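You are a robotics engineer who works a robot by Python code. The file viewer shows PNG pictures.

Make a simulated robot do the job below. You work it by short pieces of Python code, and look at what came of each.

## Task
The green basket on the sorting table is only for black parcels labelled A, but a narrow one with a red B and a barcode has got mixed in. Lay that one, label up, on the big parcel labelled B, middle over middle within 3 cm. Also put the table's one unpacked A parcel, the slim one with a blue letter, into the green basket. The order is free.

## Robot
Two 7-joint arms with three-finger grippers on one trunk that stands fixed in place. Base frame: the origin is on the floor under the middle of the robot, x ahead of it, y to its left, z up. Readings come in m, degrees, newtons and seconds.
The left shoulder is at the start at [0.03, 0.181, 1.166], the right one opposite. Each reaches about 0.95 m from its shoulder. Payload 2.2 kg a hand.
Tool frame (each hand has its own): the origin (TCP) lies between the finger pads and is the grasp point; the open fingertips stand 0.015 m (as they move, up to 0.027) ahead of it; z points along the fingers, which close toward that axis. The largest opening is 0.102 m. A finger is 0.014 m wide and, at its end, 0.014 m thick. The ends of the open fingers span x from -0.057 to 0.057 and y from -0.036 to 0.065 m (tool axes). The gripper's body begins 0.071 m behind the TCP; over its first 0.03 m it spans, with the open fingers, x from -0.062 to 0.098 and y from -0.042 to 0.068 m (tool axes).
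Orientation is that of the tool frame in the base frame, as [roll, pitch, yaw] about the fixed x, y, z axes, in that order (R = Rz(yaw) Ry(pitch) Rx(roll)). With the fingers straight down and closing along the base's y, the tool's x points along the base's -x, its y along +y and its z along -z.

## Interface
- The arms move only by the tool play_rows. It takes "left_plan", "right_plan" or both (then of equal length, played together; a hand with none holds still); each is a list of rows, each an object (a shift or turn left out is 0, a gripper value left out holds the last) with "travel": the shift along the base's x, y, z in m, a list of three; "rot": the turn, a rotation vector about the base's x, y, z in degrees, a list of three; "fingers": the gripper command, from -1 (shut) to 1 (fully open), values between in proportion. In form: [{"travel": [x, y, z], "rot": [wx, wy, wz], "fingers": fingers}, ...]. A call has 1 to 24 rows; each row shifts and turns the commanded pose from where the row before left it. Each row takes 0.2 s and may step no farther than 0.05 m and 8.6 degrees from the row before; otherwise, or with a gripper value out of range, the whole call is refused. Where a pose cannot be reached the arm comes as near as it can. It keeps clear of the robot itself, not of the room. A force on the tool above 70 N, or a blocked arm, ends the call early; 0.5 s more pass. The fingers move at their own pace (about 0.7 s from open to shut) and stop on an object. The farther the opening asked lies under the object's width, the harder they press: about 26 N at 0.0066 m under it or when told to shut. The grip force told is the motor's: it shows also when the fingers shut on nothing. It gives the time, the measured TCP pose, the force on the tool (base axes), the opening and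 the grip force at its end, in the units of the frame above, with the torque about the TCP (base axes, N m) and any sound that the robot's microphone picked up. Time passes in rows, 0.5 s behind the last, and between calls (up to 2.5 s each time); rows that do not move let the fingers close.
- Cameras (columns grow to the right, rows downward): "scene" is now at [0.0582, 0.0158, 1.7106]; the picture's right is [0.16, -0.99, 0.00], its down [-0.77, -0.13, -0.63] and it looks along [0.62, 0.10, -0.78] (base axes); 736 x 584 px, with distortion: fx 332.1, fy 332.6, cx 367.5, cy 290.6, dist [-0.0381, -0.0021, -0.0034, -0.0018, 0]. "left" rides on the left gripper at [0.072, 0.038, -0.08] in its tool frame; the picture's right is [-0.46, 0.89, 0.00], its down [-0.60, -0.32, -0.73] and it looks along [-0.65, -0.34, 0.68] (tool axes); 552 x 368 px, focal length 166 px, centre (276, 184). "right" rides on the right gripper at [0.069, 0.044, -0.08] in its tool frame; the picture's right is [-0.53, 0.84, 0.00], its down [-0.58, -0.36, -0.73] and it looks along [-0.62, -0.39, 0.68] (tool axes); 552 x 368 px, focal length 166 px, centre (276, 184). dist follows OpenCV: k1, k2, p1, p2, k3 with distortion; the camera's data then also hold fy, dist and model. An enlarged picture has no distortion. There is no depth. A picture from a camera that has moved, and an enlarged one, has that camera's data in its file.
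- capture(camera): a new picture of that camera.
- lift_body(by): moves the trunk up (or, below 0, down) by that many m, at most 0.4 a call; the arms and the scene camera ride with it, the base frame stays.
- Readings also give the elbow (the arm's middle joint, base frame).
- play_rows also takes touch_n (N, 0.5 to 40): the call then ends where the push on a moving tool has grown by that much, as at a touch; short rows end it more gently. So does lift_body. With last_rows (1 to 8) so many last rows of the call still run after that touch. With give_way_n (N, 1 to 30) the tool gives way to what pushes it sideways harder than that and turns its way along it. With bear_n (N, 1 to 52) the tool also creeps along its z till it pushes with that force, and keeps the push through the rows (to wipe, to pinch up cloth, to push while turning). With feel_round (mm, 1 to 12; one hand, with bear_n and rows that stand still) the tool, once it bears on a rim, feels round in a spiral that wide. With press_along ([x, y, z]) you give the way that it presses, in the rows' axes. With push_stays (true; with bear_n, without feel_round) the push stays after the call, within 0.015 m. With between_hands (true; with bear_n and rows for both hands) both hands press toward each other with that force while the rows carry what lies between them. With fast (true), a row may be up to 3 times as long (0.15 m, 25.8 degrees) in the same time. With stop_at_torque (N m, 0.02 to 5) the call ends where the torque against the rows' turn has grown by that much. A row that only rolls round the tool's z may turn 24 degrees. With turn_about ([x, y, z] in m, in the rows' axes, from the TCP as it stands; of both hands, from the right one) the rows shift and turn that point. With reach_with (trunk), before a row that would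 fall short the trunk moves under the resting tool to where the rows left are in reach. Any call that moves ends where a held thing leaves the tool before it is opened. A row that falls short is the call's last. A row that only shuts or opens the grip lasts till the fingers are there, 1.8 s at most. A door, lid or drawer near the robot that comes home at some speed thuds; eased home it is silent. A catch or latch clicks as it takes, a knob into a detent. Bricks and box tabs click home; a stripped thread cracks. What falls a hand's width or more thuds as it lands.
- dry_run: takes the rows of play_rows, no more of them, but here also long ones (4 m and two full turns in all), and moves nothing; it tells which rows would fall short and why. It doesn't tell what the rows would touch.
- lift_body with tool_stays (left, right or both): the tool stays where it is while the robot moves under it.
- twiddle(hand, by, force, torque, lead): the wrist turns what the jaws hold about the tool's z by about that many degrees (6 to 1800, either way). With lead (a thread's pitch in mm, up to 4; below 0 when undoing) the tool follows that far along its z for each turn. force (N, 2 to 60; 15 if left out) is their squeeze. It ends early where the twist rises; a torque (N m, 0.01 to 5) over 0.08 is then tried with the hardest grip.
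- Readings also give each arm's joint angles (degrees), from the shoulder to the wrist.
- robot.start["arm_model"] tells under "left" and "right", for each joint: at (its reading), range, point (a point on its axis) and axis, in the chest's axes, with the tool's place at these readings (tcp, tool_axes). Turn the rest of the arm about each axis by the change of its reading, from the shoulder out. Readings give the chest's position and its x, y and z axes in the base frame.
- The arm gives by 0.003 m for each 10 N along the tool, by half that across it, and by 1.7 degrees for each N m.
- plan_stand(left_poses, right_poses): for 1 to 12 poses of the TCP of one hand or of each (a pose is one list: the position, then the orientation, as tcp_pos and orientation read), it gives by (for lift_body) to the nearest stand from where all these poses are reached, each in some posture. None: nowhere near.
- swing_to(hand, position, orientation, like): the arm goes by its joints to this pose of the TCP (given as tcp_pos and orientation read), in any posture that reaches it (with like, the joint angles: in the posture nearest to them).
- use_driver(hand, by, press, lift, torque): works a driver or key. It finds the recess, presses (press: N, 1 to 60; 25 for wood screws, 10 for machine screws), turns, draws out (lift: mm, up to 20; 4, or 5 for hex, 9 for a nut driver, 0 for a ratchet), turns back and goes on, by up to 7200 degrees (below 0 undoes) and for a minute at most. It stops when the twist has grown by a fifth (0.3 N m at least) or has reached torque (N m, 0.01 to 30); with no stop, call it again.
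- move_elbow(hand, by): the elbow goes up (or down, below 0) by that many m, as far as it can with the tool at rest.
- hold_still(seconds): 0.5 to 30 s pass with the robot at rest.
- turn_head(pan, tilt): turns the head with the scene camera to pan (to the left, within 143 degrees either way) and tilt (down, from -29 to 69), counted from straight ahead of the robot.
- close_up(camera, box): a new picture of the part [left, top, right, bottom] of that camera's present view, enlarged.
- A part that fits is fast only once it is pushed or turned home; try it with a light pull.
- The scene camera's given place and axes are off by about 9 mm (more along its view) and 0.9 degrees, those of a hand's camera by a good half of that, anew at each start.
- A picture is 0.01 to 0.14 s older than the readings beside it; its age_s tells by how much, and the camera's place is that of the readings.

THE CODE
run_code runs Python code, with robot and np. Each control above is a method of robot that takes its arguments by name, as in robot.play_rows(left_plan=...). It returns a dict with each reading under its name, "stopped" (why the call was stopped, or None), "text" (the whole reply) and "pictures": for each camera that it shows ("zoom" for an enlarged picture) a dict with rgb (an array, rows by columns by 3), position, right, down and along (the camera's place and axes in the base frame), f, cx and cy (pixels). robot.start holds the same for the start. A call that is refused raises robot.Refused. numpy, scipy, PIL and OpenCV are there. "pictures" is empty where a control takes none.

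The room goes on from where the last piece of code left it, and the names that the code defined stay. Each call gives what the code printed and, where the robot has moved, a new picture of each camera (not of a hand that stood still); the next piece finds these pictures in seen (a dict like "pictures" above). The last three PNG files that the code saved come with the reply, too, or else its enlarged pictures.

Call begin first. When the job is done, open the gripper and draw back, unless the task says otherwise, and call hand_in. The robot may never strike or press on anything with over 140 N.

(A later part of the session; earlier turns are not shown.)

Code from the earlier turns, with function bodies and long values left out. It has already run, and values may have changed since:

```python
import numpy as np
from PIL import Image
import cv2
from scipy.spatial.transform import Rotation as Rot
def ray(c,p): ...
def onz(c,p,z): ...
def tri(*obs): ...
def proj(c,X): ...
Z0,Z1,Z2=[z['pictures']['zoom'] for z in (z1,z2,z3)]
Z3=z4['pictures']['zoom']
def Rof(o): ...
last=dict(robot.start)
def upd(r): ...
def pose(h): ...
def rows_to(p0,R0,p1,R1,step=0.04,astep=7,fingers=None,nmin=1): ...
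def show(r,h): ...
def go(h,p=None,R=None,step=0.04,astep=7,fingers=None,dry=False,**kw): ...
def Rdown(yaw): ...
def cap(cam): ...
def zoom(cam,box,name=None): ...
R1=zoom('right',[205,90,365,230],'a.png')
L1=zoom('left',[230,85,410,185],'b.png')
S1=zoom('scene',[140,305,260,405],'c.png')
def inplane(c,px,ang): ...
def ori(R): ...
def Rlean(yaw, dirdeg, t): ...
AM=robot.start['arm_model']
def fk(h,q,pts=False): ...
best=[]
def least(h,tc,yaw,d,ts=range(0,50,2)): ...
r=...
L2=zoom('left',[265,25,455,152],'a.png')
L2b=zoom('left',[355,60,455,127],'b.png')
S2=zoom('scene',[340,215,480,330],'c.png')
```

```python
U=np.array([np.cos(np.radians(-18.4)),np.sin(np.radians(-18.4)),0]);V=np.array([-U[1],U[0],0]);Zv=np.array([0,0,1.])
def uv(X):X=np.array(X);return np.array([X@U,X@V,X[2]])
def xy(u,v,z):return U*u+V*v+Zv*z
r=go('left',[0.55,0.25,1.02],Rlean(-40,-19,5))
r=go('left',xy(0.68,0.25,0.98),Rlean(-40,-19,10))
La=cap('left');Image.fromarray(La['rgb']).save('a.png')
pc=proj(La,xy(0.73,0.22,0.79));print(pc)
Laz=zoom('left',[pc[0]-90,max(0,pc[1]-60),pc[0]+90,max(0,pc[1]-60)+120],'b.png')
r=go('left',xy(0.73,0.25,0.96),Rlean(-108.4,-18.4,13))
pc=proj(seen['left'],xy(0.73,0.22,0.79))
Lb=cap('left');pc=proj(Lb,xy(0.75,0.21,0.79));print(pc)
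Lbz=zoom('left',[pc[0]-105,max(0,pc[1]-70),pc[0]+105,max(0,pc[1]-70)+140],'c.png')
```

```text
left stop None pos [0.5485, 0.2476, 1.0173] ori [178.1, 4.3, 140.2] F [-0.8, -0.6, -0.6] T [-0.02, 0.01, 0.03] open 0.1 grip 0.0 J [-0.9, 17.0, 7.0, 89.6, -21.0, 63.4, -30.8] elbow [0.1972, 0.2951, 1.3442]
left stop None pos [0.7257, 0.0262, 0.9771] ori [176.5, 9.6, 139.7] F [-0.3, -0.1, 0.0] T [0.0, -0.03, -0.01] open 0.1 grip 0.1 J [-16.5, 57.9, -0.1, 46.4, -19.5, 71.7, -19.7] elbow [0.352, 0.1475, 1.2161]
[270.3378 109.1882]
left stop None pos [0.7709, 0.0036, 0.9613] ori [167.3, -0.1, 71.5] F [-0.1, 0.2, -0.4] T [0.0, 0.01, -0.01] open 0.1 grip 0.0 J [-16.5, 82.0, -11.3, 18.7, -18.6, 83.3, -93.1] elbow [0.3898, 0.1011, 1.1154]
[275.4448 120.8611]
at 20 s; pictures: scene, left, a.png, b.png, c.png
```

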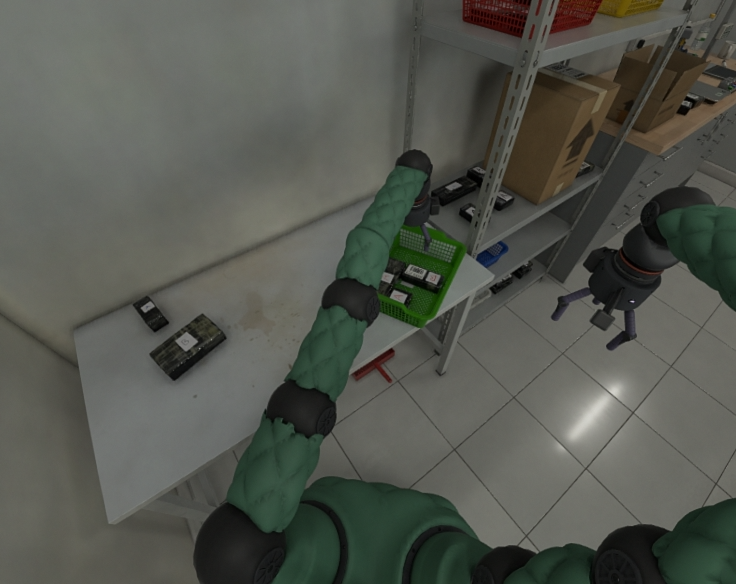

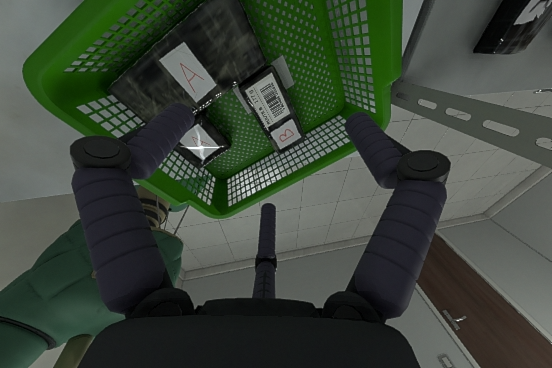

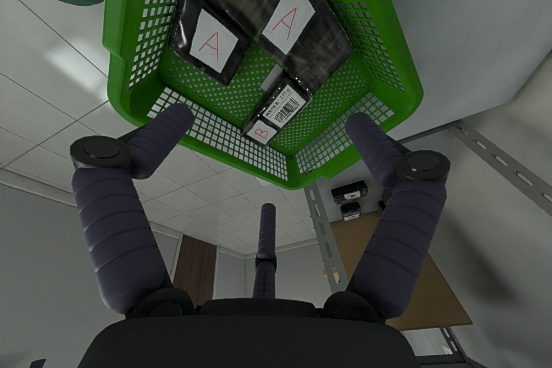

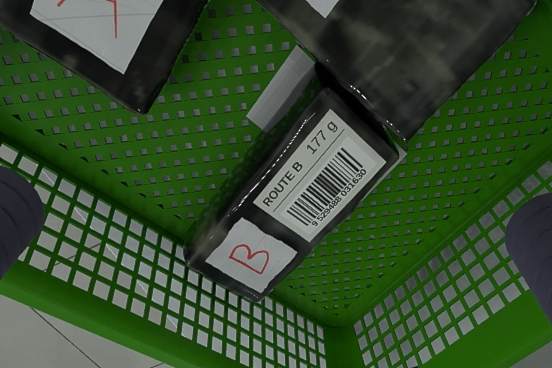

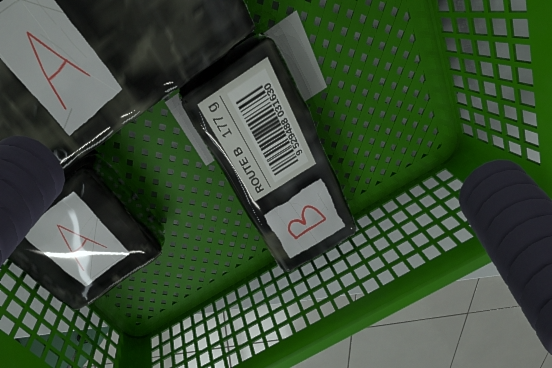

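```python
from scipy.optimize import least_squares
CAM={'Z0':('s',Z0),'Z1':('s',Z1),'S1':('s',S1),'S2':('s',S2),'Z2':('r',Z2),'R1':('r',R1),'Z3':('l',Z3),'L1':('l',L1),'L2':('l',L2),'L2b':('l',L2b),'Laz':('l',Laz),'Lbz':('l',Lbz)}
OBS={
'P1':dict(Z0=(404,313),Z2=(224,227),R1=(250,213),S2=(429,320),Laz=(253,203),Lbz=(255,201)),
'P2':dict(Z0=(332,284),Z2=(272,218),R1=(306,203),S2=(341,289),Laz=(329,109),Lbz=(198,104)),
'P3':dict(Z0=(352,249),Z2=(269,246),R1=(311,231),S2=(368,247),Laz=(386,161),Lbz=(267,57)),
'P4':dict(Z0=(423,275),Z2=(225,256),R1=(257,240),S2=(454,279),Laz=(310,241),Lbz=(315,163)),
'B1':dict(S1=(409,286),Z3=(165,126),L1=(187,239),L2=(143,259)),
'B2':dict(S1=(352,336),Z3=(190,57),L1=(189,196),L2=(152,199)),
'B3':dict(S1=(411,392),Z3=(110,55),L1=(113,194),L2=(63,197)),
'B4':dict(S1=(472,338),Z3=(91,128),L1=(114,241),L2=(61,261)),
'A1':dict(S1=(185,183),Z3=(428,57),L2b=(286,182)),
'A2':dict(S1=(161,157),Z3=(467,61),L2b=(373,186)),
'A3':dict(S1=(212,121),Z3=(419,122),L2b=(312,287)),
'A4':dict(S1=(236,149),Z3=(382,117),L2b=(230,280)),
'G1':dict(S2=(321,345),Laz=(297,45),Lbz=(165,101),R1=(304,168)),
'G2':dict(S2=(381,368),Laz=(247,116),Lbz=(206,166),R1=(265,175)),
}
def corr(c,e):
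    M=np.array([c['right'],c['down'],c['along']]).T
    M2=M@Rot.from_rotvec(e[3:]).as_matrix()
    d=dict(c);d['position']=np.array(c['position'])+M@e[:3];d['right'],d['down'],d['along']=M2.T;return d
def BA():
    global E,PT
    names=list(OBS);X0=[tri(*[(CAM[k][1],p) for k,p in OBS[n].items()])[0] for n in names]
    def res(x):
        E={'s':x[:6],'r':x[6:12],'l':x[12:18]};o=[]
        for i,n in enumerate(names):
            X=x[18+3*i:21+3*i]
            for k,p in OBS[n].items():
                t,c=CAM[k];c=corr(c,E[t]);dist=np.linalg.norm(X-c['position'])
                s=np.hypot(1.2,c['f']*0.0012/dist+c['f']*0.002)
                o+=list((proj(c,X)-p)/s)
        o+=list(x[:3]/0.006)+list(x[3:6]/0.01)+list(x[6:9]/0.003)+list(x[9:12]/0.006)+list(x[12:15]/0.003)+list(x[15:18]/0.006)
        return np.array(o)
    s=least_squares(res,np.r_[np.zeros(18),np.ravel(X0)],loss='soft_l1');x=s.x
    E={'s':x[:6],'r':x[6:12],'l':x[12:18]};PT={n:x[18+3*i:21+3*i] for i,n in enumerate(names)}
    print('rms',np.sqrt(np.mean(s.fun**2)))
    for k in E:print(k,E[k][:3],np.degrees(E[k][3:]))
    for n in names:print(n,PT[n],uv(PT[n]))
BA()
```

```text
rms 0.3785042390560832
s [ 0.0017 -0.0003 -0.006 ] [ 0.1519 -0.362   0.467 ]
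r [ 0.0019 -0.0015  0.0005] [ 0.1285  0.1922 -0.0632]
l [0.0023 0.0068 0.0026] [-0.1647  0.1853 -0.0781]
P1 [ 0.7579 -0.0398  0.796 ] [0.7317 0.2015 0.796 ]
P2 [0.7772 0.0169 0.7959] [0.7321 0.2614 0.7959]
P3 [0.8168 0.0034 0.795 ] [0.774 0.261 0.795]
P4 [ 0.7979 -0.0537  0.7949] [0.7741 0.2009 0.7949]
B1 [0.4584 0.5983 0.799 ] [0.2462 0.7124 0.799 ]
B2 [0.4254 0.6145 0.7983] [0.2097 0.7174 0.7983]
B3 [0.3996 0.5671 0.7974] [0.2001 0.6642 0.7974]
B4 [0.4339 0.5491 0.7999] [0.2384 0.658  0.7999]
A1 [0.4992 0.7562 0.7994] [0.235  0.8751 0.7994]
A2 [0.5151 0.7823 0.7972] [0.2419 0.905  0.7972]
A3 [0.5441 0.7667 0.7971] [0.2743 0.8992 0.7971]
A4 [0.5272 0.7408 0.7978] [0.2664 0.8693 0.7978]
G1 [0.7617 0.0256 0.759 ] [0.7147 0.2648 0.759 ]
G2 [ 0.7482 -0.0139  0.7595] [0.7144 0.223  0.7595]
at 20 s; pictures: none, as the robot has not moved
```

```python
cb=corr(Lbz,E['l']);ca=corr(Laz,E['l']);cs=corr(S2,E['s']);cLb=corr(Lb,E['l']);cLa=corr(La,E['l'])
print('nB top b',[uv(onz(cb,p,0.794)) for p in [(182,90),(268,35),(357,228),(288,272)]])
print('nB top a',[uv(onz(ca,p,0.794)) for p in [(329,88),(398,152),(258,301),(192,262)]])
print('nB top s',[uv(onz(cs,p,0.794)) for p in [(328,293),(360,243),(543,306),(517,362)]])
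print('small A',[uv(onz(cb,p,0.797)) for p in [(85,170),(158,255),(85,306)]],[uv(onz(cs,p,0.797)) for p in [(287,364),(383,395)]])
print('long A',[uv(onz(cs,p,0.797)) for p in [(247,207),(347,240),(262,385)]],uv(onz(ca,(405,141),0.797)))
print('floor s',[uv(onz(cs,p,0.759)) for p in [(295,158),(585,255),(470,500)]])
print('floor b',[uv(onz(cb,p,0.759)) for p in [(130,333),(250,270),(400,185),(455,155),(430,50)]])
print('rim s outer',[uv(onz(cs,p,0.84)) for p in [(62,330),(270,50),(655,175),(500,505),(575,345)]])
print('rim s inner',[uv(onz(cs,p,0.84)) for p in [(80,340),(280,70),(635,180),(478,490),(555,340)]])
for a,b in [((220,217),(116,122)),((398,75),(300,188))]:
    print(uv(tri((cLb,a),(cLa,b))[0]))
print(uv(tri((cb,(148,337)),(ca,(0,140)))[0]))
def overlay(c,pts,name,scale=2,lines=()):
    im=cv2.resize(c['rgb'],None,fx=scale,fy=scale,interpolation=cv2.INTER_CUBIC).copy()
    im=np.clip(255*(im/255.)**0.7,0,255).astype(np.uint8)
    for X in pts:
        q=(proj(c,X)+0.5)*scale;cv2.circle(im,(int(q[0]),int(q[1])),4,(255,0,255),-1)
    for A,B in lines:
        a=(proj(c,A)+0.5)*scale;b=(proj(c,B)+0.5)*scale;cv2.line(im,(int(a[0]),int(a[1])),(int(b[0]),int(b[1])),(0,255,255),1)
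    Image.fromarray(im).save(name)
def rect(u0,u1,v0,v1,z):
    P=[xy(u0,v0,z),xy(u1,v0,z),xy(u1,v1,z),xy(u0,v1,z)];return [(P[i],P[(i+1)%4]) for i in range(4)]
Ls=rect(0.727,0.779,0.146,0.268,0.795)+rect(0.727,0.779,0.146,0.268,0.759)+rect(0.57,0.875,0.115,0.37,0.84)
overlay(cs,[], 'a.png',1.5,Ls);overlay(cb,[],'b.png',2,Ls);overlay(cLa,[],'c.png',2,Ls)
```

```text
nB top b [array([0.7293, 0.2704, 0.794 ]), array([0.7789, 0.2686, 0.794 ]), array([0.7805, 0.1474, 0.794 ]), array([0.726 , 0.1445, 0.794 ])]
nB top a [array([0.726 , 0.2669, 0.794 ]), array([0.7759, 0.2679, 0.794 ]), array([0.7777, 0.147 , 0.794 ]), array([0.7268, 0.1484, 0.794 ])]
nB top s [array([0.7267, 0.2681, 0.794 ]), array([0.7762, 0.2674, 0.794 ]), array([0.778, 0.144, 0.794]), array([0.7272, 0.1428, 0.794 ])]
small A [array([0.6633, 0.2663, 0.797 ]), array([0.6631, 0.2053, 0.797 ]), array([0.6019, 0.2022, 0.797 ])] [array([0.6594, 0.2657, 0.797 ]), array([0.6637, 0.2046, 0.797 ])]
long A [array([0.7698, 0.3455, 0.797 ]), array([0.7721, 0.275 , 0.797 ]), array([0.6376, 0.2721, 0.797 ])] [0.7726 0.2743 0.797 ]
floor s [array([0.8647, 0.3518, 0.759 ]), array([0.8672, 0.1395, 0.759 ]), array([0.643 , 0.1361, 0.759 ])]
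floor b [array([0.5886, 0.1465, 0.759 ]), array([0.6987, 0.1405, 0.759 ]), array([0.8244, 0.1382, 0.759 ]), array([0.8664, 0.1367, 0.759 ]), array([0.8656, 0.2079, 0.759 ])]
rim s outer [array([0.5892, 0.3803, 0.84  ]), array([0.8729, 0.3792, 0.84  ]), array([0.8728, 0.1115, 0.84  ]), array([0.5883, 0.1101, 0.84  ]), array([0.7146, 0.1108, 0.84  ])]
rim s inner [array([0.5873, 0.3672, 0.84  ]), array([0.8572, 0.3645, 0.84  ]), array([0.8627, 0.1214, 0.84  ]), array([0.5922, 0.124 , 0.84  ]), array([0.713 , 0.1223, 0.84  ])]
[0.5734 0.1169 0.8455]
[0.893  0.1634 0.8469]
[0.6198 0.1609 0.8025]
at 20 s; pictures: a.png, b.png, c.png
```

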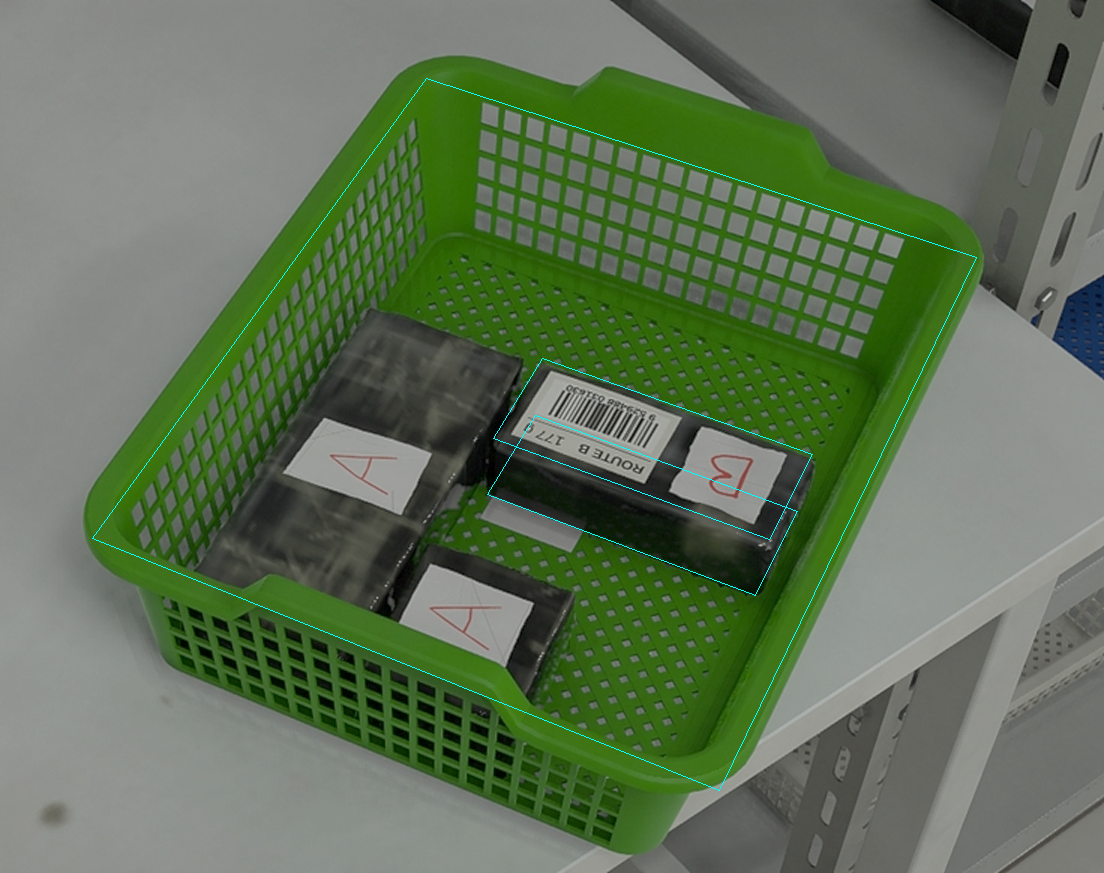

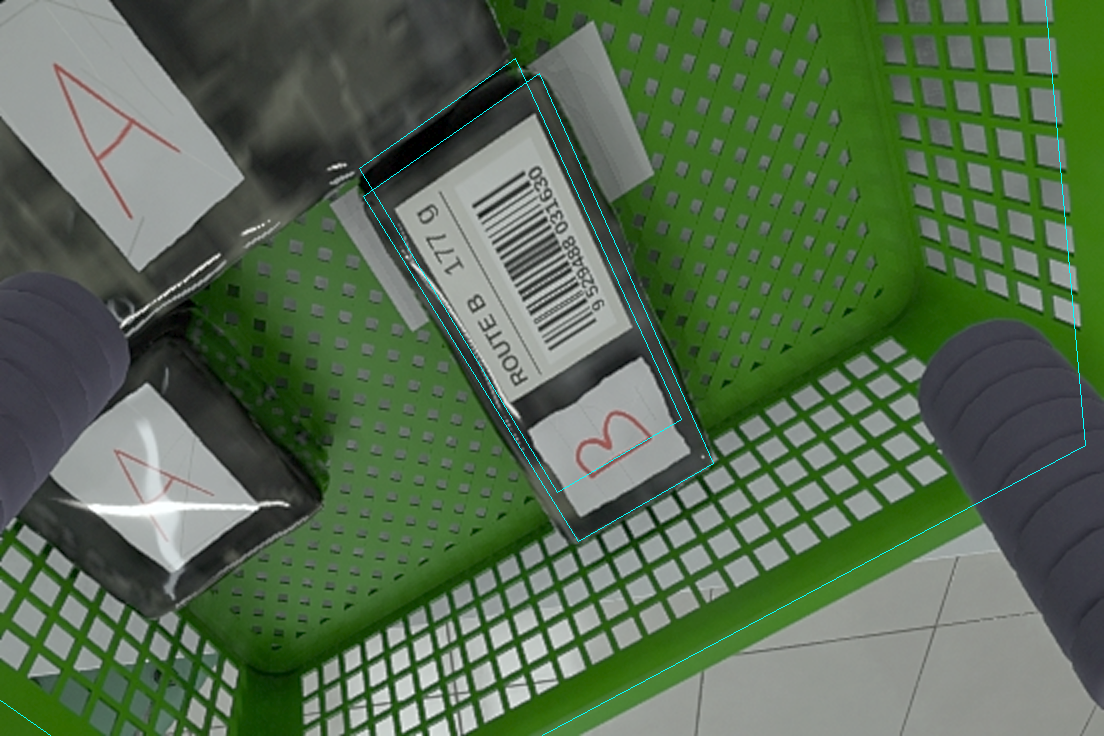

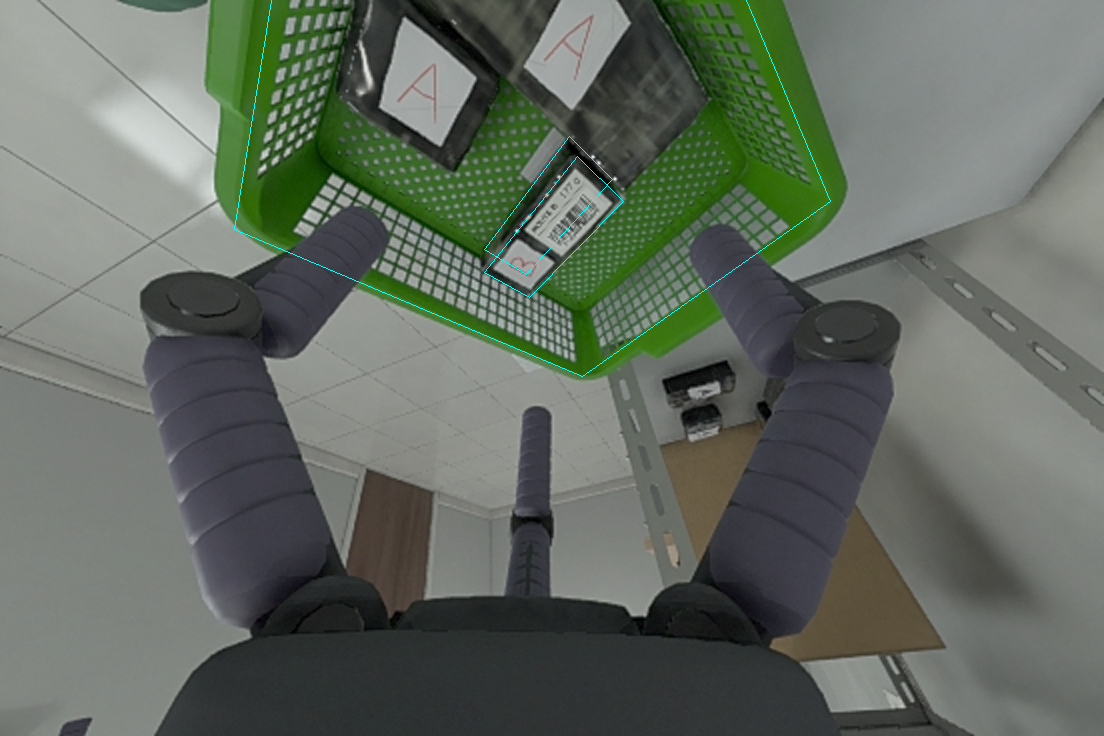

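```python
p,R=pose('left')
def fpt(r,z,ang):return p+R.apply([r*np.cos(np.radians(ang)),r*np.sin(np.radians(ang)),z])
pts=[fpt(r,z,a) for a in(90,210,330) for r,z in[(0.058,0.008),(0.068,-0.031)]]
overlay(cLb,pts,'a.png',2)
c=cLb
for n,px in dict(tipc=(180,117),knuck=(102,165),knuckout=(72,160),base=(135,300)).items():print(n,inplane(c,px,-30))
for n,px in dict(tipc=(358,125),knuck=(420,178),knuckout=(449,170),base=(385,305)).items():print(n,inplane(c,px,90))
Sz=zoom('scene',[560-15,235,685,360],'b.png')
pr,Rr=pose('right')
csz=corr(Sz,E['s'])
pts=[pr+Rr.apply([r*np.cos(np.radians(a)),r*np.sin(np.radians(a)),z]) for a in(90,210,330) for r,z in[(0.058,0.008),(0.068,-0.031)]]
overlay(csz,pts,'b.png',1.5)
```

```text
tipc (np.float64(0.0603), np.float64(0.0098))
knuck (np.float64(0.0691), np.float64(-0.0376))
knuckout (np.float64(0.0761), np.float64(-0.0394))
base (np.float64(0.0405), np.float64(-0.0757))
tipc (np.float64(0.0599), np.float64(0.0096))
knuck (np.float64(0.0673), np.float64(-0.0382))
knuckout (np.float64(0.0763), np.float64(-0.0382))
base (np.float64(0.0397), np.float64(-0.0765))
at 20 s; pictures: a.png, b.png
```

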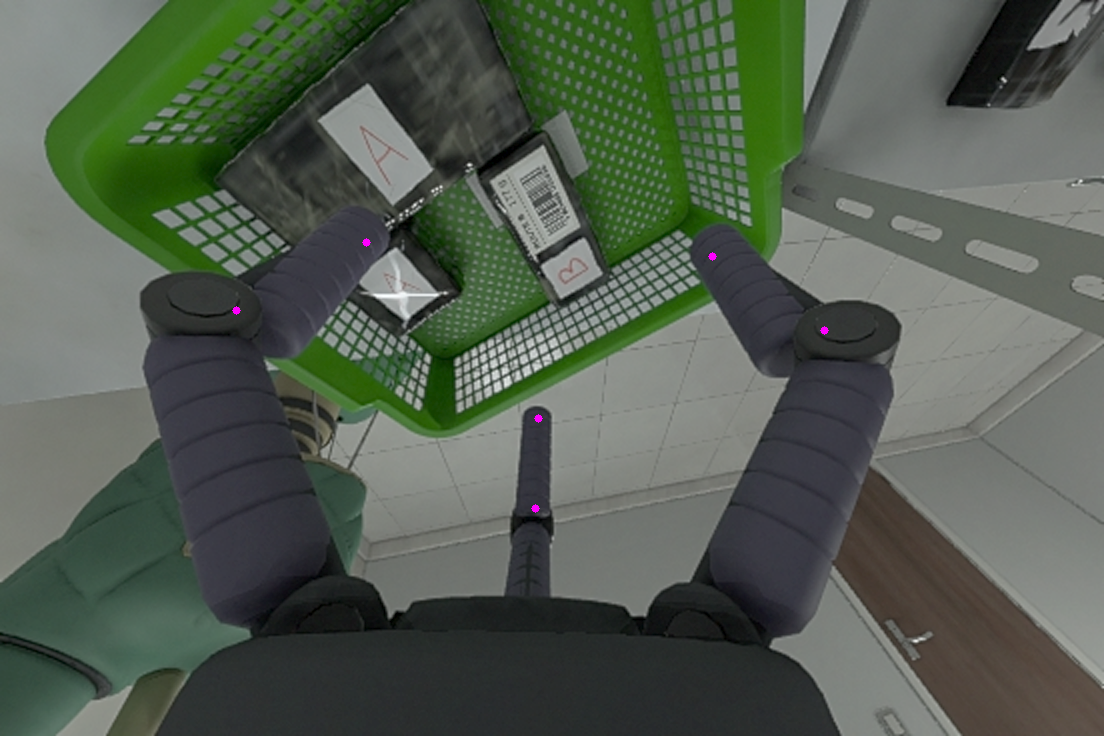

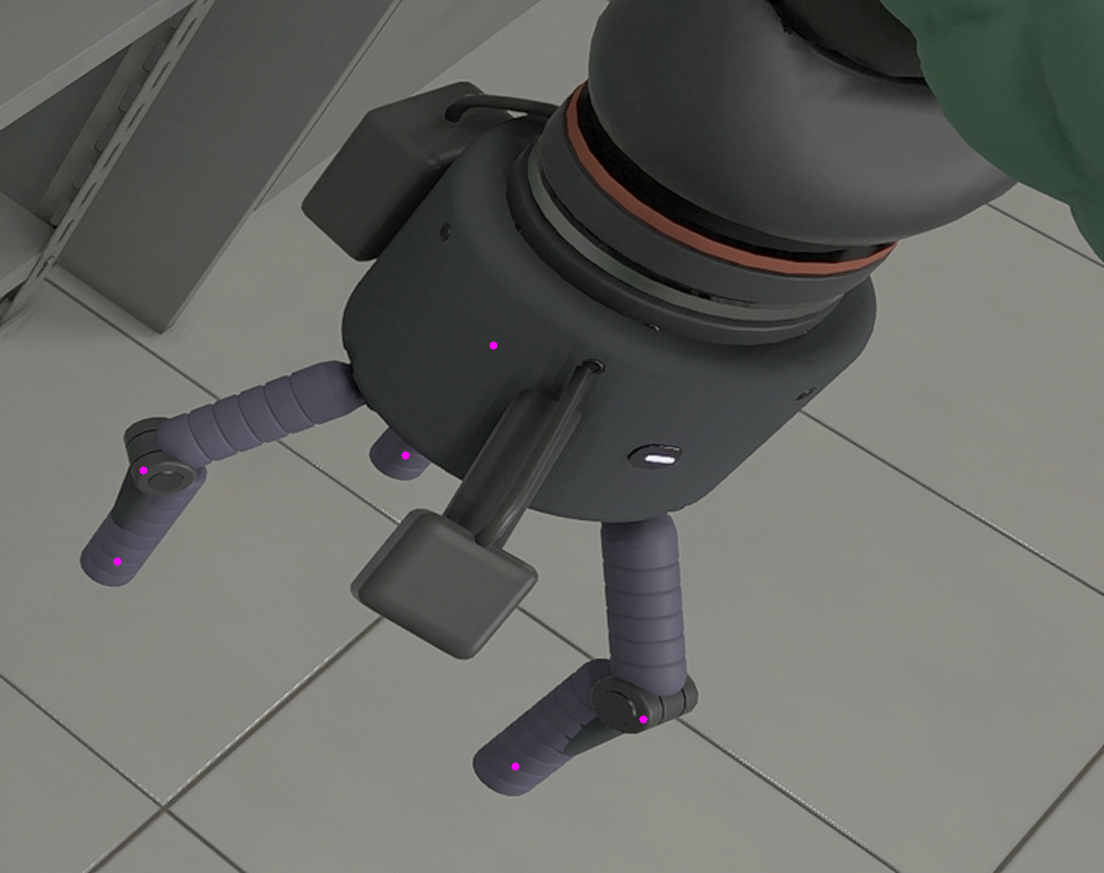

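```python
def fing(h,f,n=1):
    r=upd(robot.play_rows(**{h+'_plan':[{'fingers':f}]*n}));show(r,h);return r
ims=[]
for f in (1,0.45,0.0):
    fing('left',f,2)
    c=corr(cap('left'),E['l']);p,R=pose('left')
    rr=last['left_opening']/2+0.007
    pts=[fpt(rr,z,a) for a in(90,210,330) for z in(0.0,0.01,0.02)]
    overlay(c,pts,'t.png',3);ims.append(np.array(Image.open('t.png'))[240:720,400:1250])
Image.fromarray(np.vstack(ims)).save('t.png')
fing('left',0.9,2)
```

```text
left stop None pos [0.7724, 0.0046, 0.962] ori [167.0, -0.2, 71.6] F [0.2, 0.7, -0.3] T [-0.03, -0.03, 0.01] open 0.1 grip 0.0 J [-16.8, 80.6, -11.3, 20.7, -18.9, 82.5, -92.7] elbow [0.3877, 0.0996, 1.1175]
left stop None pos [0.7727, 0.0049, 0.9621] ori [167.0, -0.3, 71.6] F [0.5, 1.2, 0.8] T [0.02, 0.01, 0.02] open 0.072 grip 0.0 J [-16.8, 82.1, -11.7, 18.0, -18.9, 83.9, -93.1] elbow [0.3878, 0.0983, 1.1109]
left stop None pos [0.7724, 0.0048, 0.9618] ori [167.0, -0.3, 71.6] F [-0.8, -0.2, 0.5] T [0.01, 0.02, 0.02] open 0.0489 grip 0.1 J [-16.8, 82.1, -11.7, 18.0, -18.9, 84.0, -93.1] elbow [0.3878, 0.0983, 1.1109]
left stop None pos [0.7724, 0.005, 0.962] ori [167.0, -0.2, 71.6] F [0.4, -0.5, 1.0] T [-0.02, 0.02, -0.01] open 0.095 grip 0.2 J [-16.7, 82.1, -11.6, 17.9, -18.8, 84.0, -93.2] elbow [0.3878, 0.0983, 1.1109]
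at 26 s; pictures: scene, left, t.png
```

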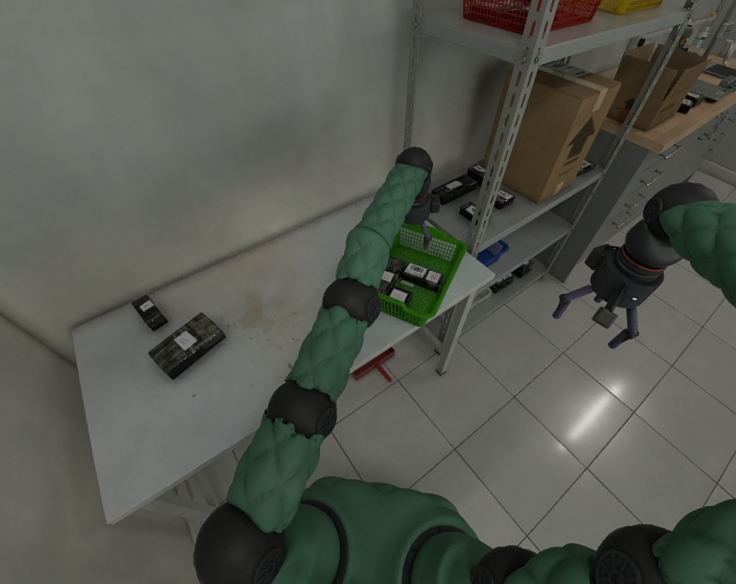

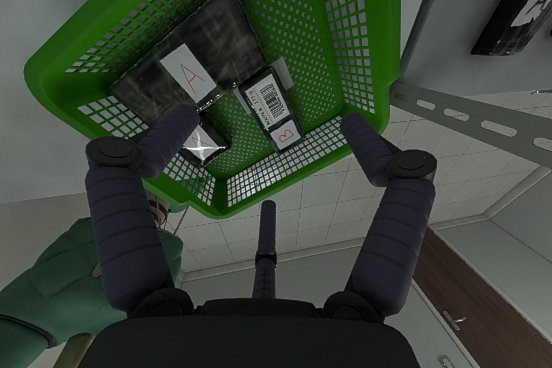

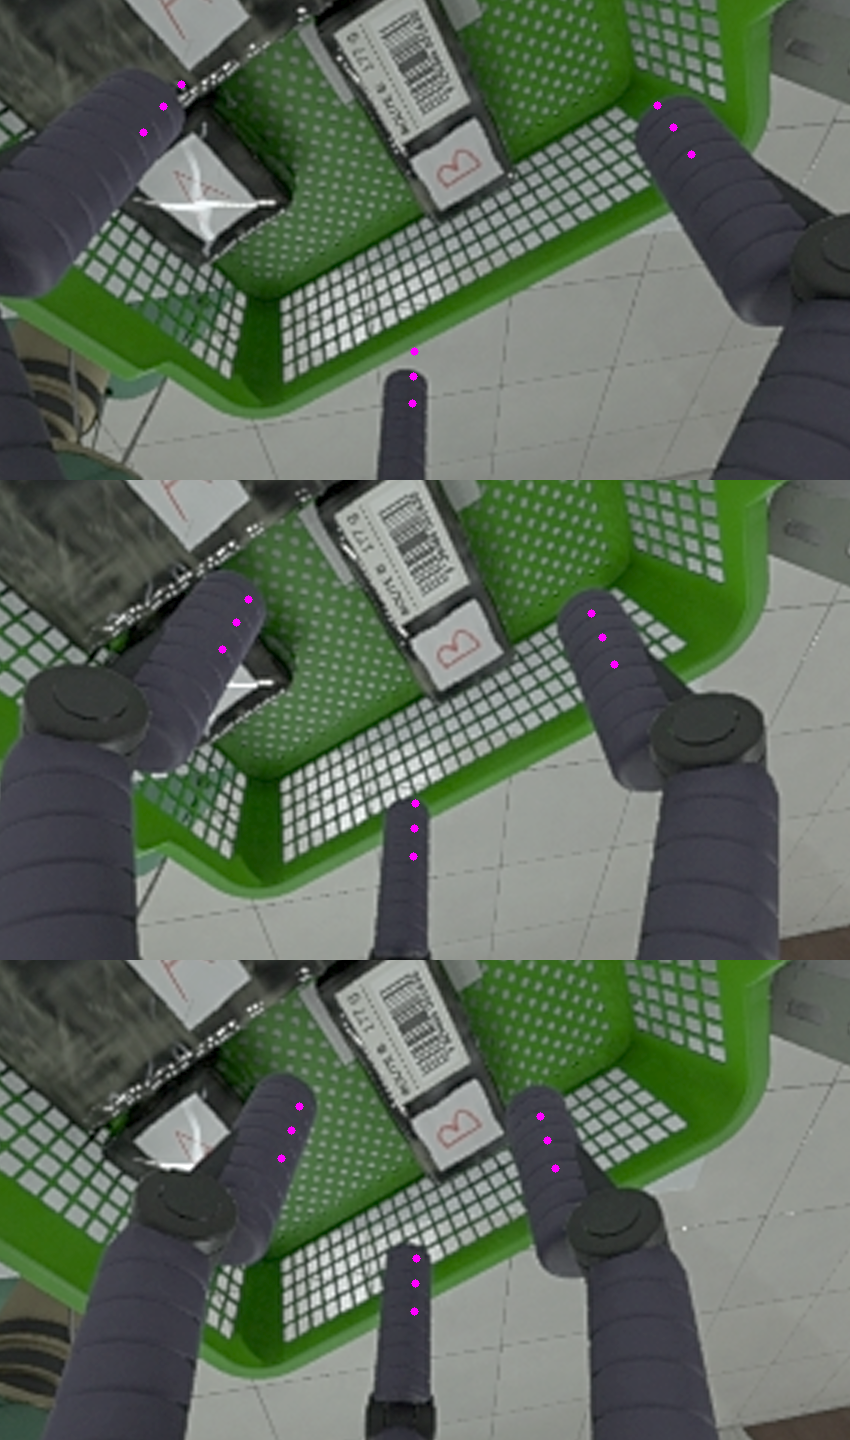

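```python
RB=Rlean(-108.4,-18.4,14)
r=go('left',xy(0.7385,0.2075,0.89),RB,step=0.02)
r=go('left',xy(0.7385,0.2075,0.835),RB,step=0.01,touch_n=5)
print(uv(pose('left')[0]),last['chest position'])
c=corr(cap('left'),E['l']);p,R=pose('left')
Ls=rect(0.727,0.778,0.146,0.268,0.795)
tips=[fpt(0.0545,0.0095,a) for a in (90,210,330)]
print([uv(t) for t in tips])
overlay(c,[np.r_[t[:2],0.795] for t in tips],'a.png',2,Ls)
Sz=zoom('scene',[360,205,480,320],'b.png')
```

```text
left stop None pos [0.7642, -0.0342, 0.89] ori [166.0, 0.1, 71.7] F [0.0, -0.1, -0.3] T [-0.03, 0.0, 0.02] open 0.095 grip 0.1 J [-17.8, 74.4, -4.1, 35.8, -20.2, 66.6, -86.0] elbow [0.3818, 0.1015, 1.1358]
left stop None pos [0.7678, -0.0377, 0.8349] ori [166.1, 0.1, 71.1] F [-0.1, -0.4, -0.4] T [0.03, 0.02, 0.01] open 0.095 grip 0.1 J [-16.3, 77.6, -2.3, 35.3, -20.6, 62.1, -86.3] elbow [0.3916, 0.101, 1.1114]
[0.7404 0.2066 0.8349] [0.0028, -0.0014, 1.0243]
[array([0.7956, 0.2061, 0.8388]), array([0.7159, 0.1596, 0.8192]), array([0.7167, 0.254 , 0.819 ])]
at 30 s; pictures: scene, left, a.png, b.png
```

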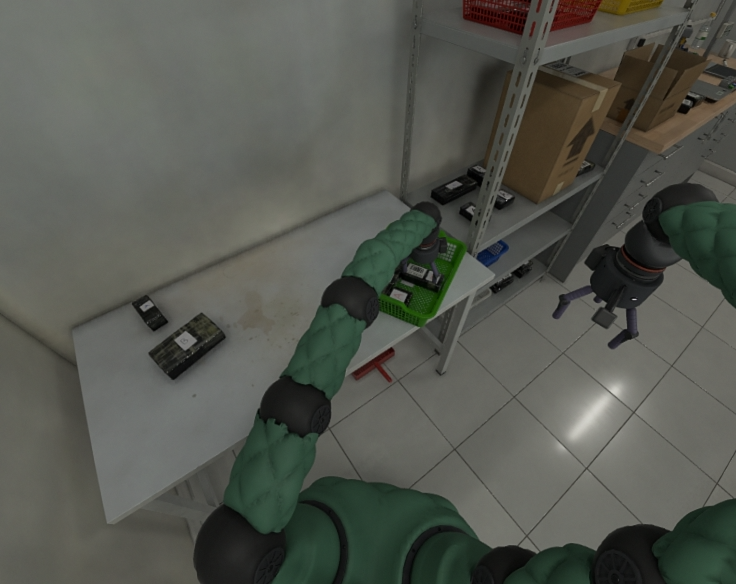

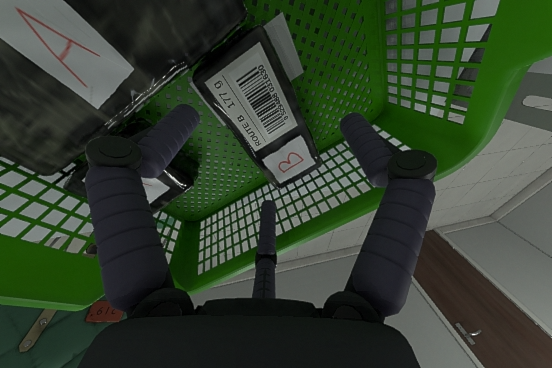

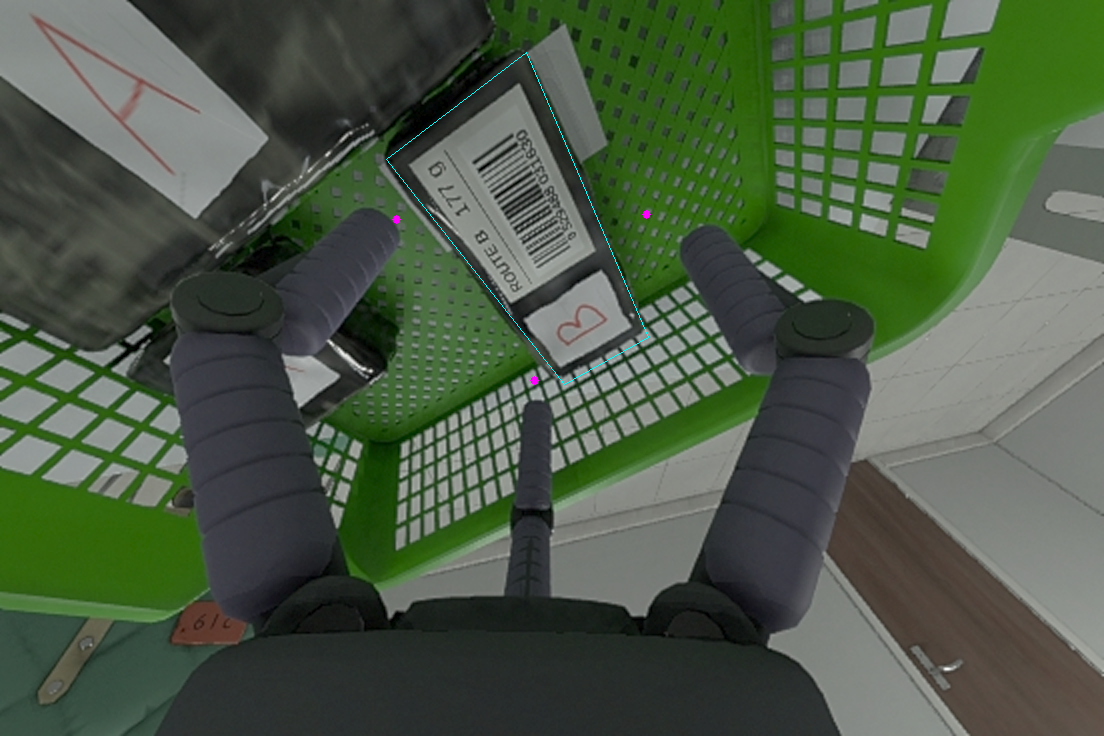

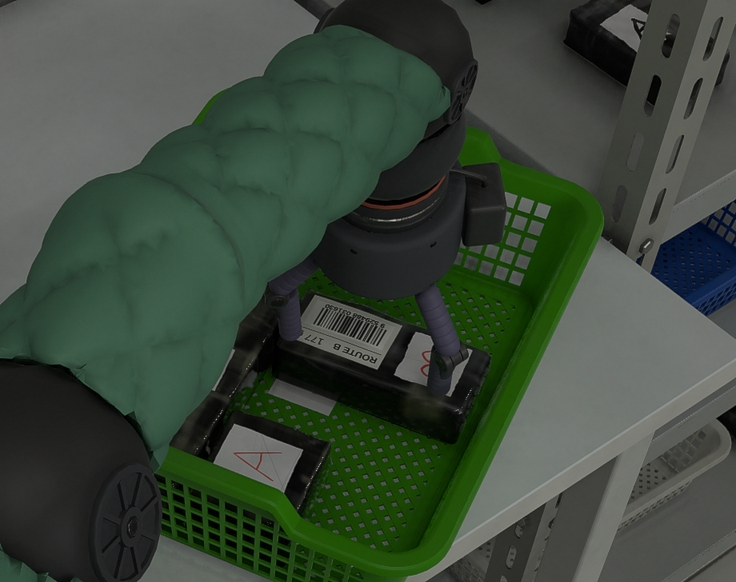

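```python
r=go('left',xy(0.7383,0.2075,0.788),RB,step=0.006,touch_n=4)
print(uv(pose('left')[0]))
Sz=zoom('scene',[380,235,470,315],'b.png')
c=corr(cap('left'),E['l']);overlay(c,[],'a.png',2,Ls)
```

```text
left stop None pos [0.7648, -0.0349, 0.789] ori [165.8, -0.2, 71.6] F [0.0, 0.3, -0.6] T [-0.04, 0.02, -0.01] open 0.095 grip 0.0 J [-15.1, 78.3, 0.4, 37.2, -22.1, 56.5, -84.6] elbow [0.3895, 0.1018, 1.0943]
[0.7367 0.2083 0.789 ]
at 33 s; pictures: scene, left, b.png, a.png
```

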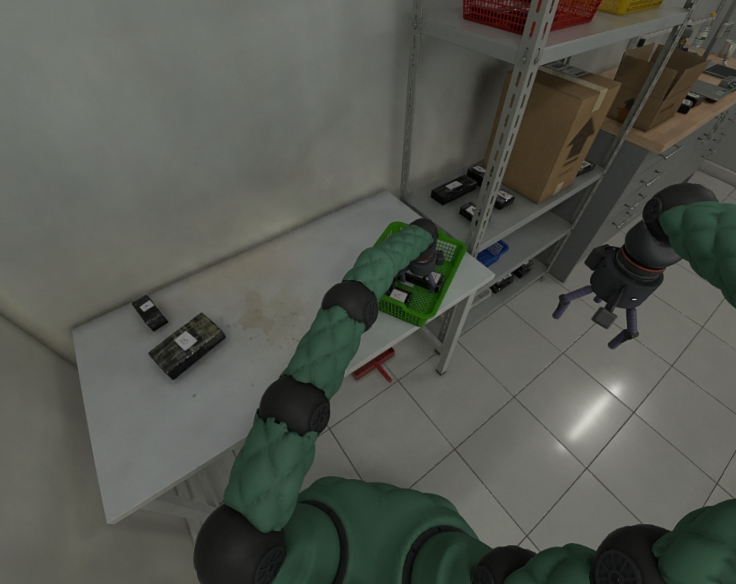

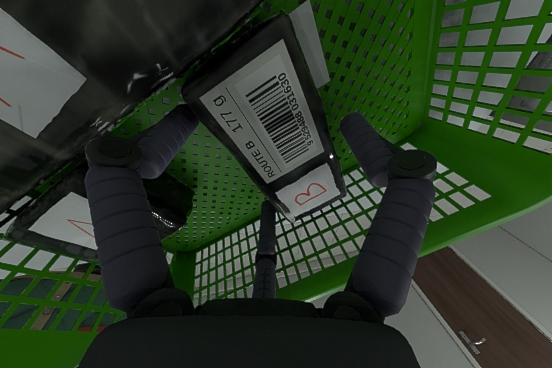

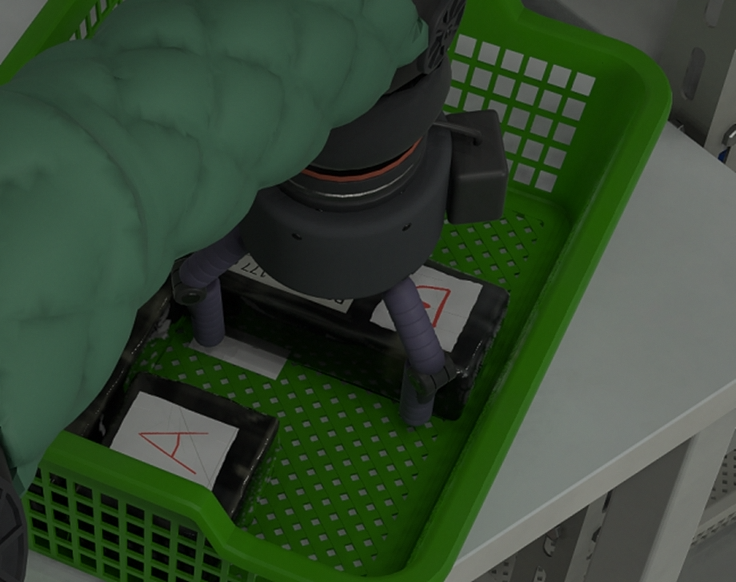

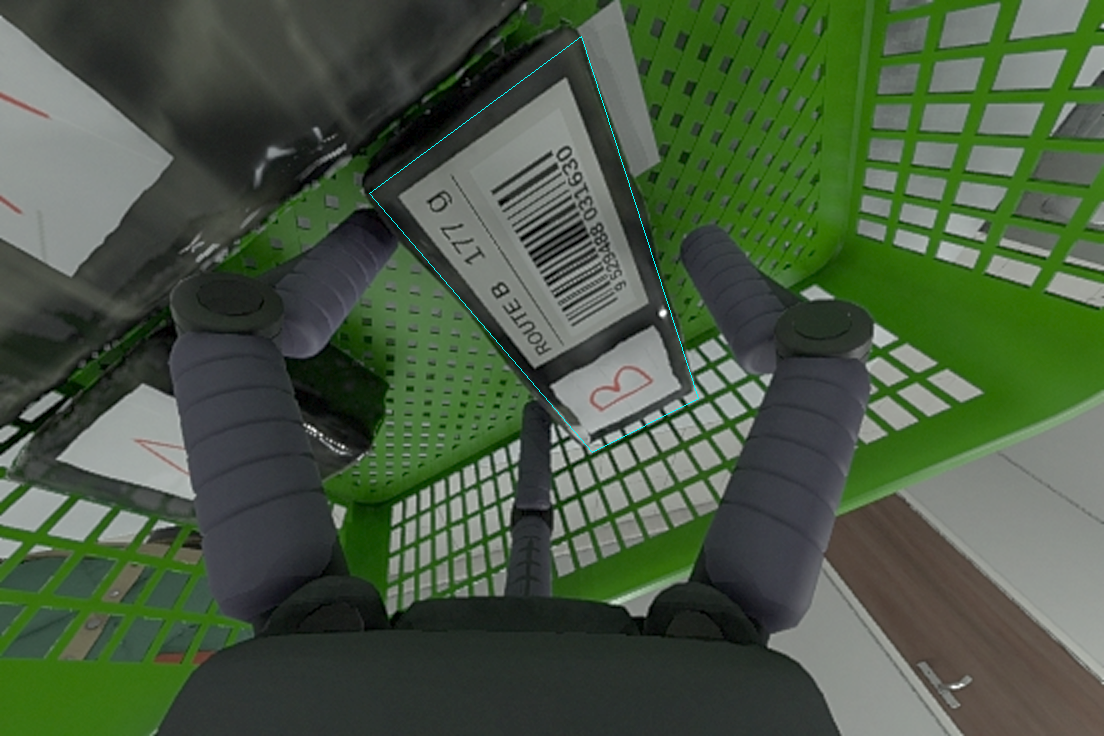

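```python
rows=[{'travel':(U*0.002-Zv*0.0005).tolist()}]+[{'fingers':f} for f in (0.75,0.65,0.55,0.48,0.42,0.36,0.3,0.22,0.15,0.15)]
r=upd(robot.play_rows(left_plan=rows));show(r,'left');print(uv(pose('left')[0]))
Sz=zoom('scene',[380,235,470,315],'b.png')
c=corr(cap('left'),E['l']);overlay(c,[],'a.png',2,Ls)
```

```text
left stop None pos [0.7668, -0.0361, 0.79] ori [166.2, -0.2, 71.6] F [-0.7, -0.5, 3.2] T [-0.02, 0.1, 0.01] open 0.0882 grip 24.4 J [-15.1, 79.6, -0.5, 35.5, -21.8, 57.8, -85.2] elbow [0.3952, 0.1004, 1.0878]
[0.739  0.2078 0.79  ]
at 36 s; pictures: scene, left, b.png, a.png
```

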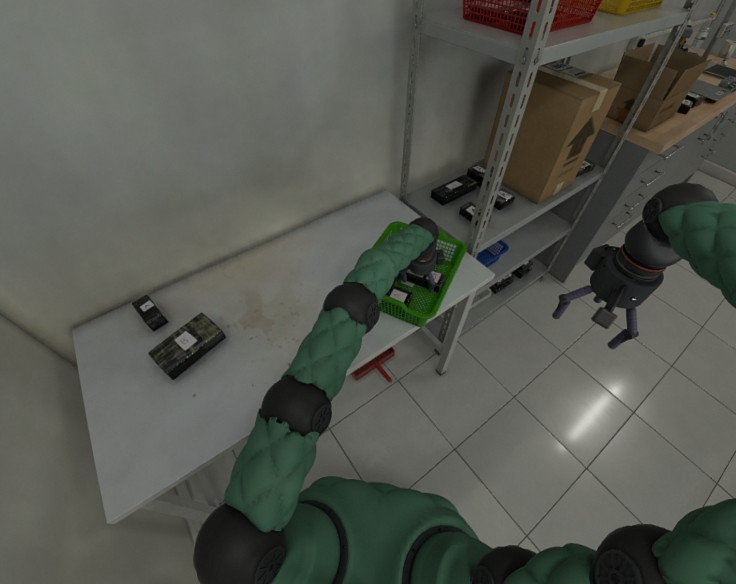

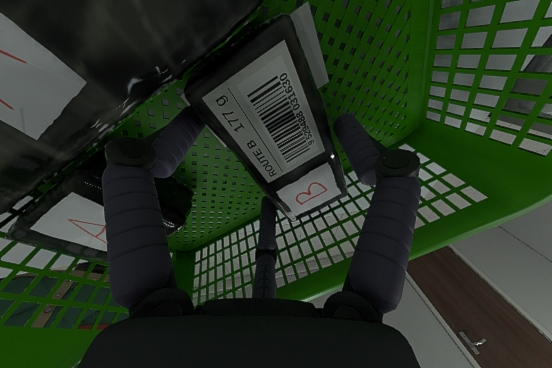

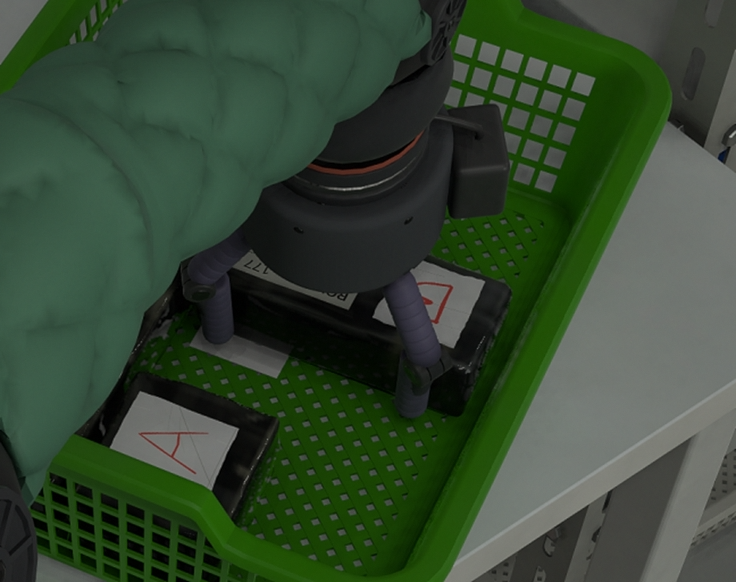

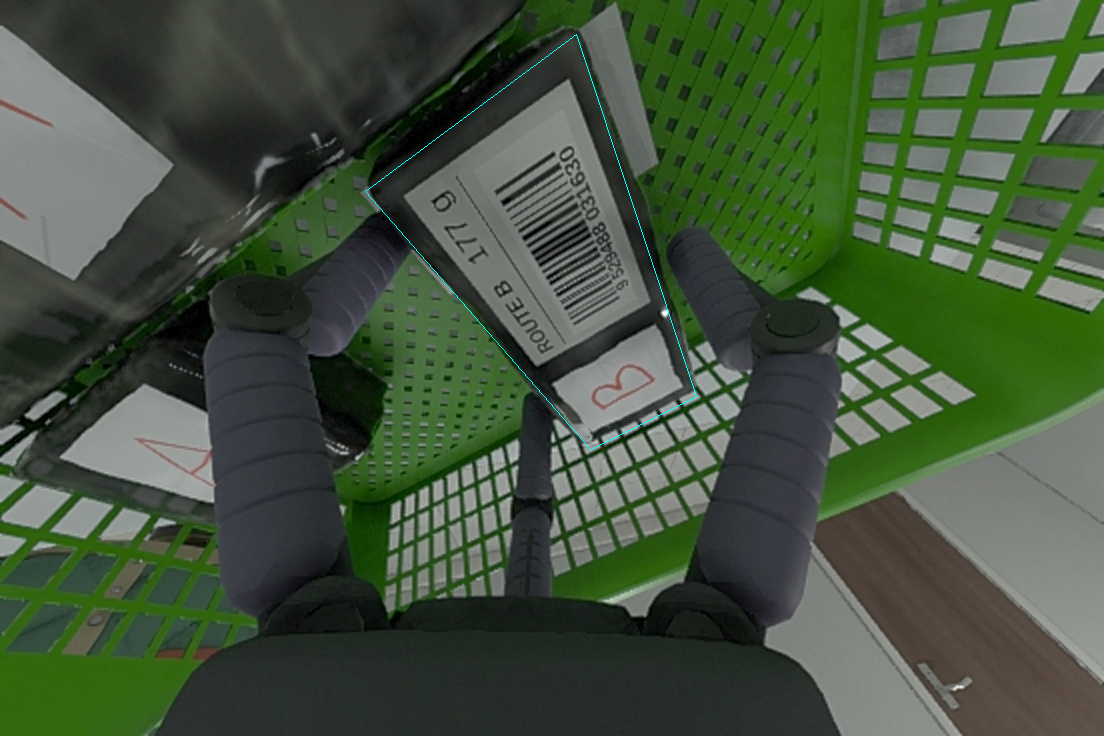

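```python
def bright(c,name,g=0.6,scale=1.6):
    im=cv2.resize(c['rgb'],None,fx=scale,fy=scale,interpolation=cv2.INTER_CUBIC)
    Image.fromarray(np.clip(255*(im/255.)**g,0,255).astype(np.uint8)).save(name)
r=upd(robot.hold_still(seconds=0.6));show(r,'left')
bright(zoom('left',[290,90,400,190]),'a.png');bright(zoom('left',[160,70,310,230]),'b.png')
bright(zoom('scene',[395,255,455,300]),'c.png',scale=1.3)
```

```text
left stop None pos [0.7668, -0.0361, 0.79] ori [166.2, -0.2, 71.6] F [0.3, 0.2, 2.2] T [-0.02, 0.08, -0.01] open 0.0882 grip 23.6 J [-15.1, 79.6, -0.5, 35.5, -21.8, 57.8, -85.2] elbow [0.3952, 0.1004, 1.0878]
at 36 s; pictures: scene, a.png, b.png, c.png
```

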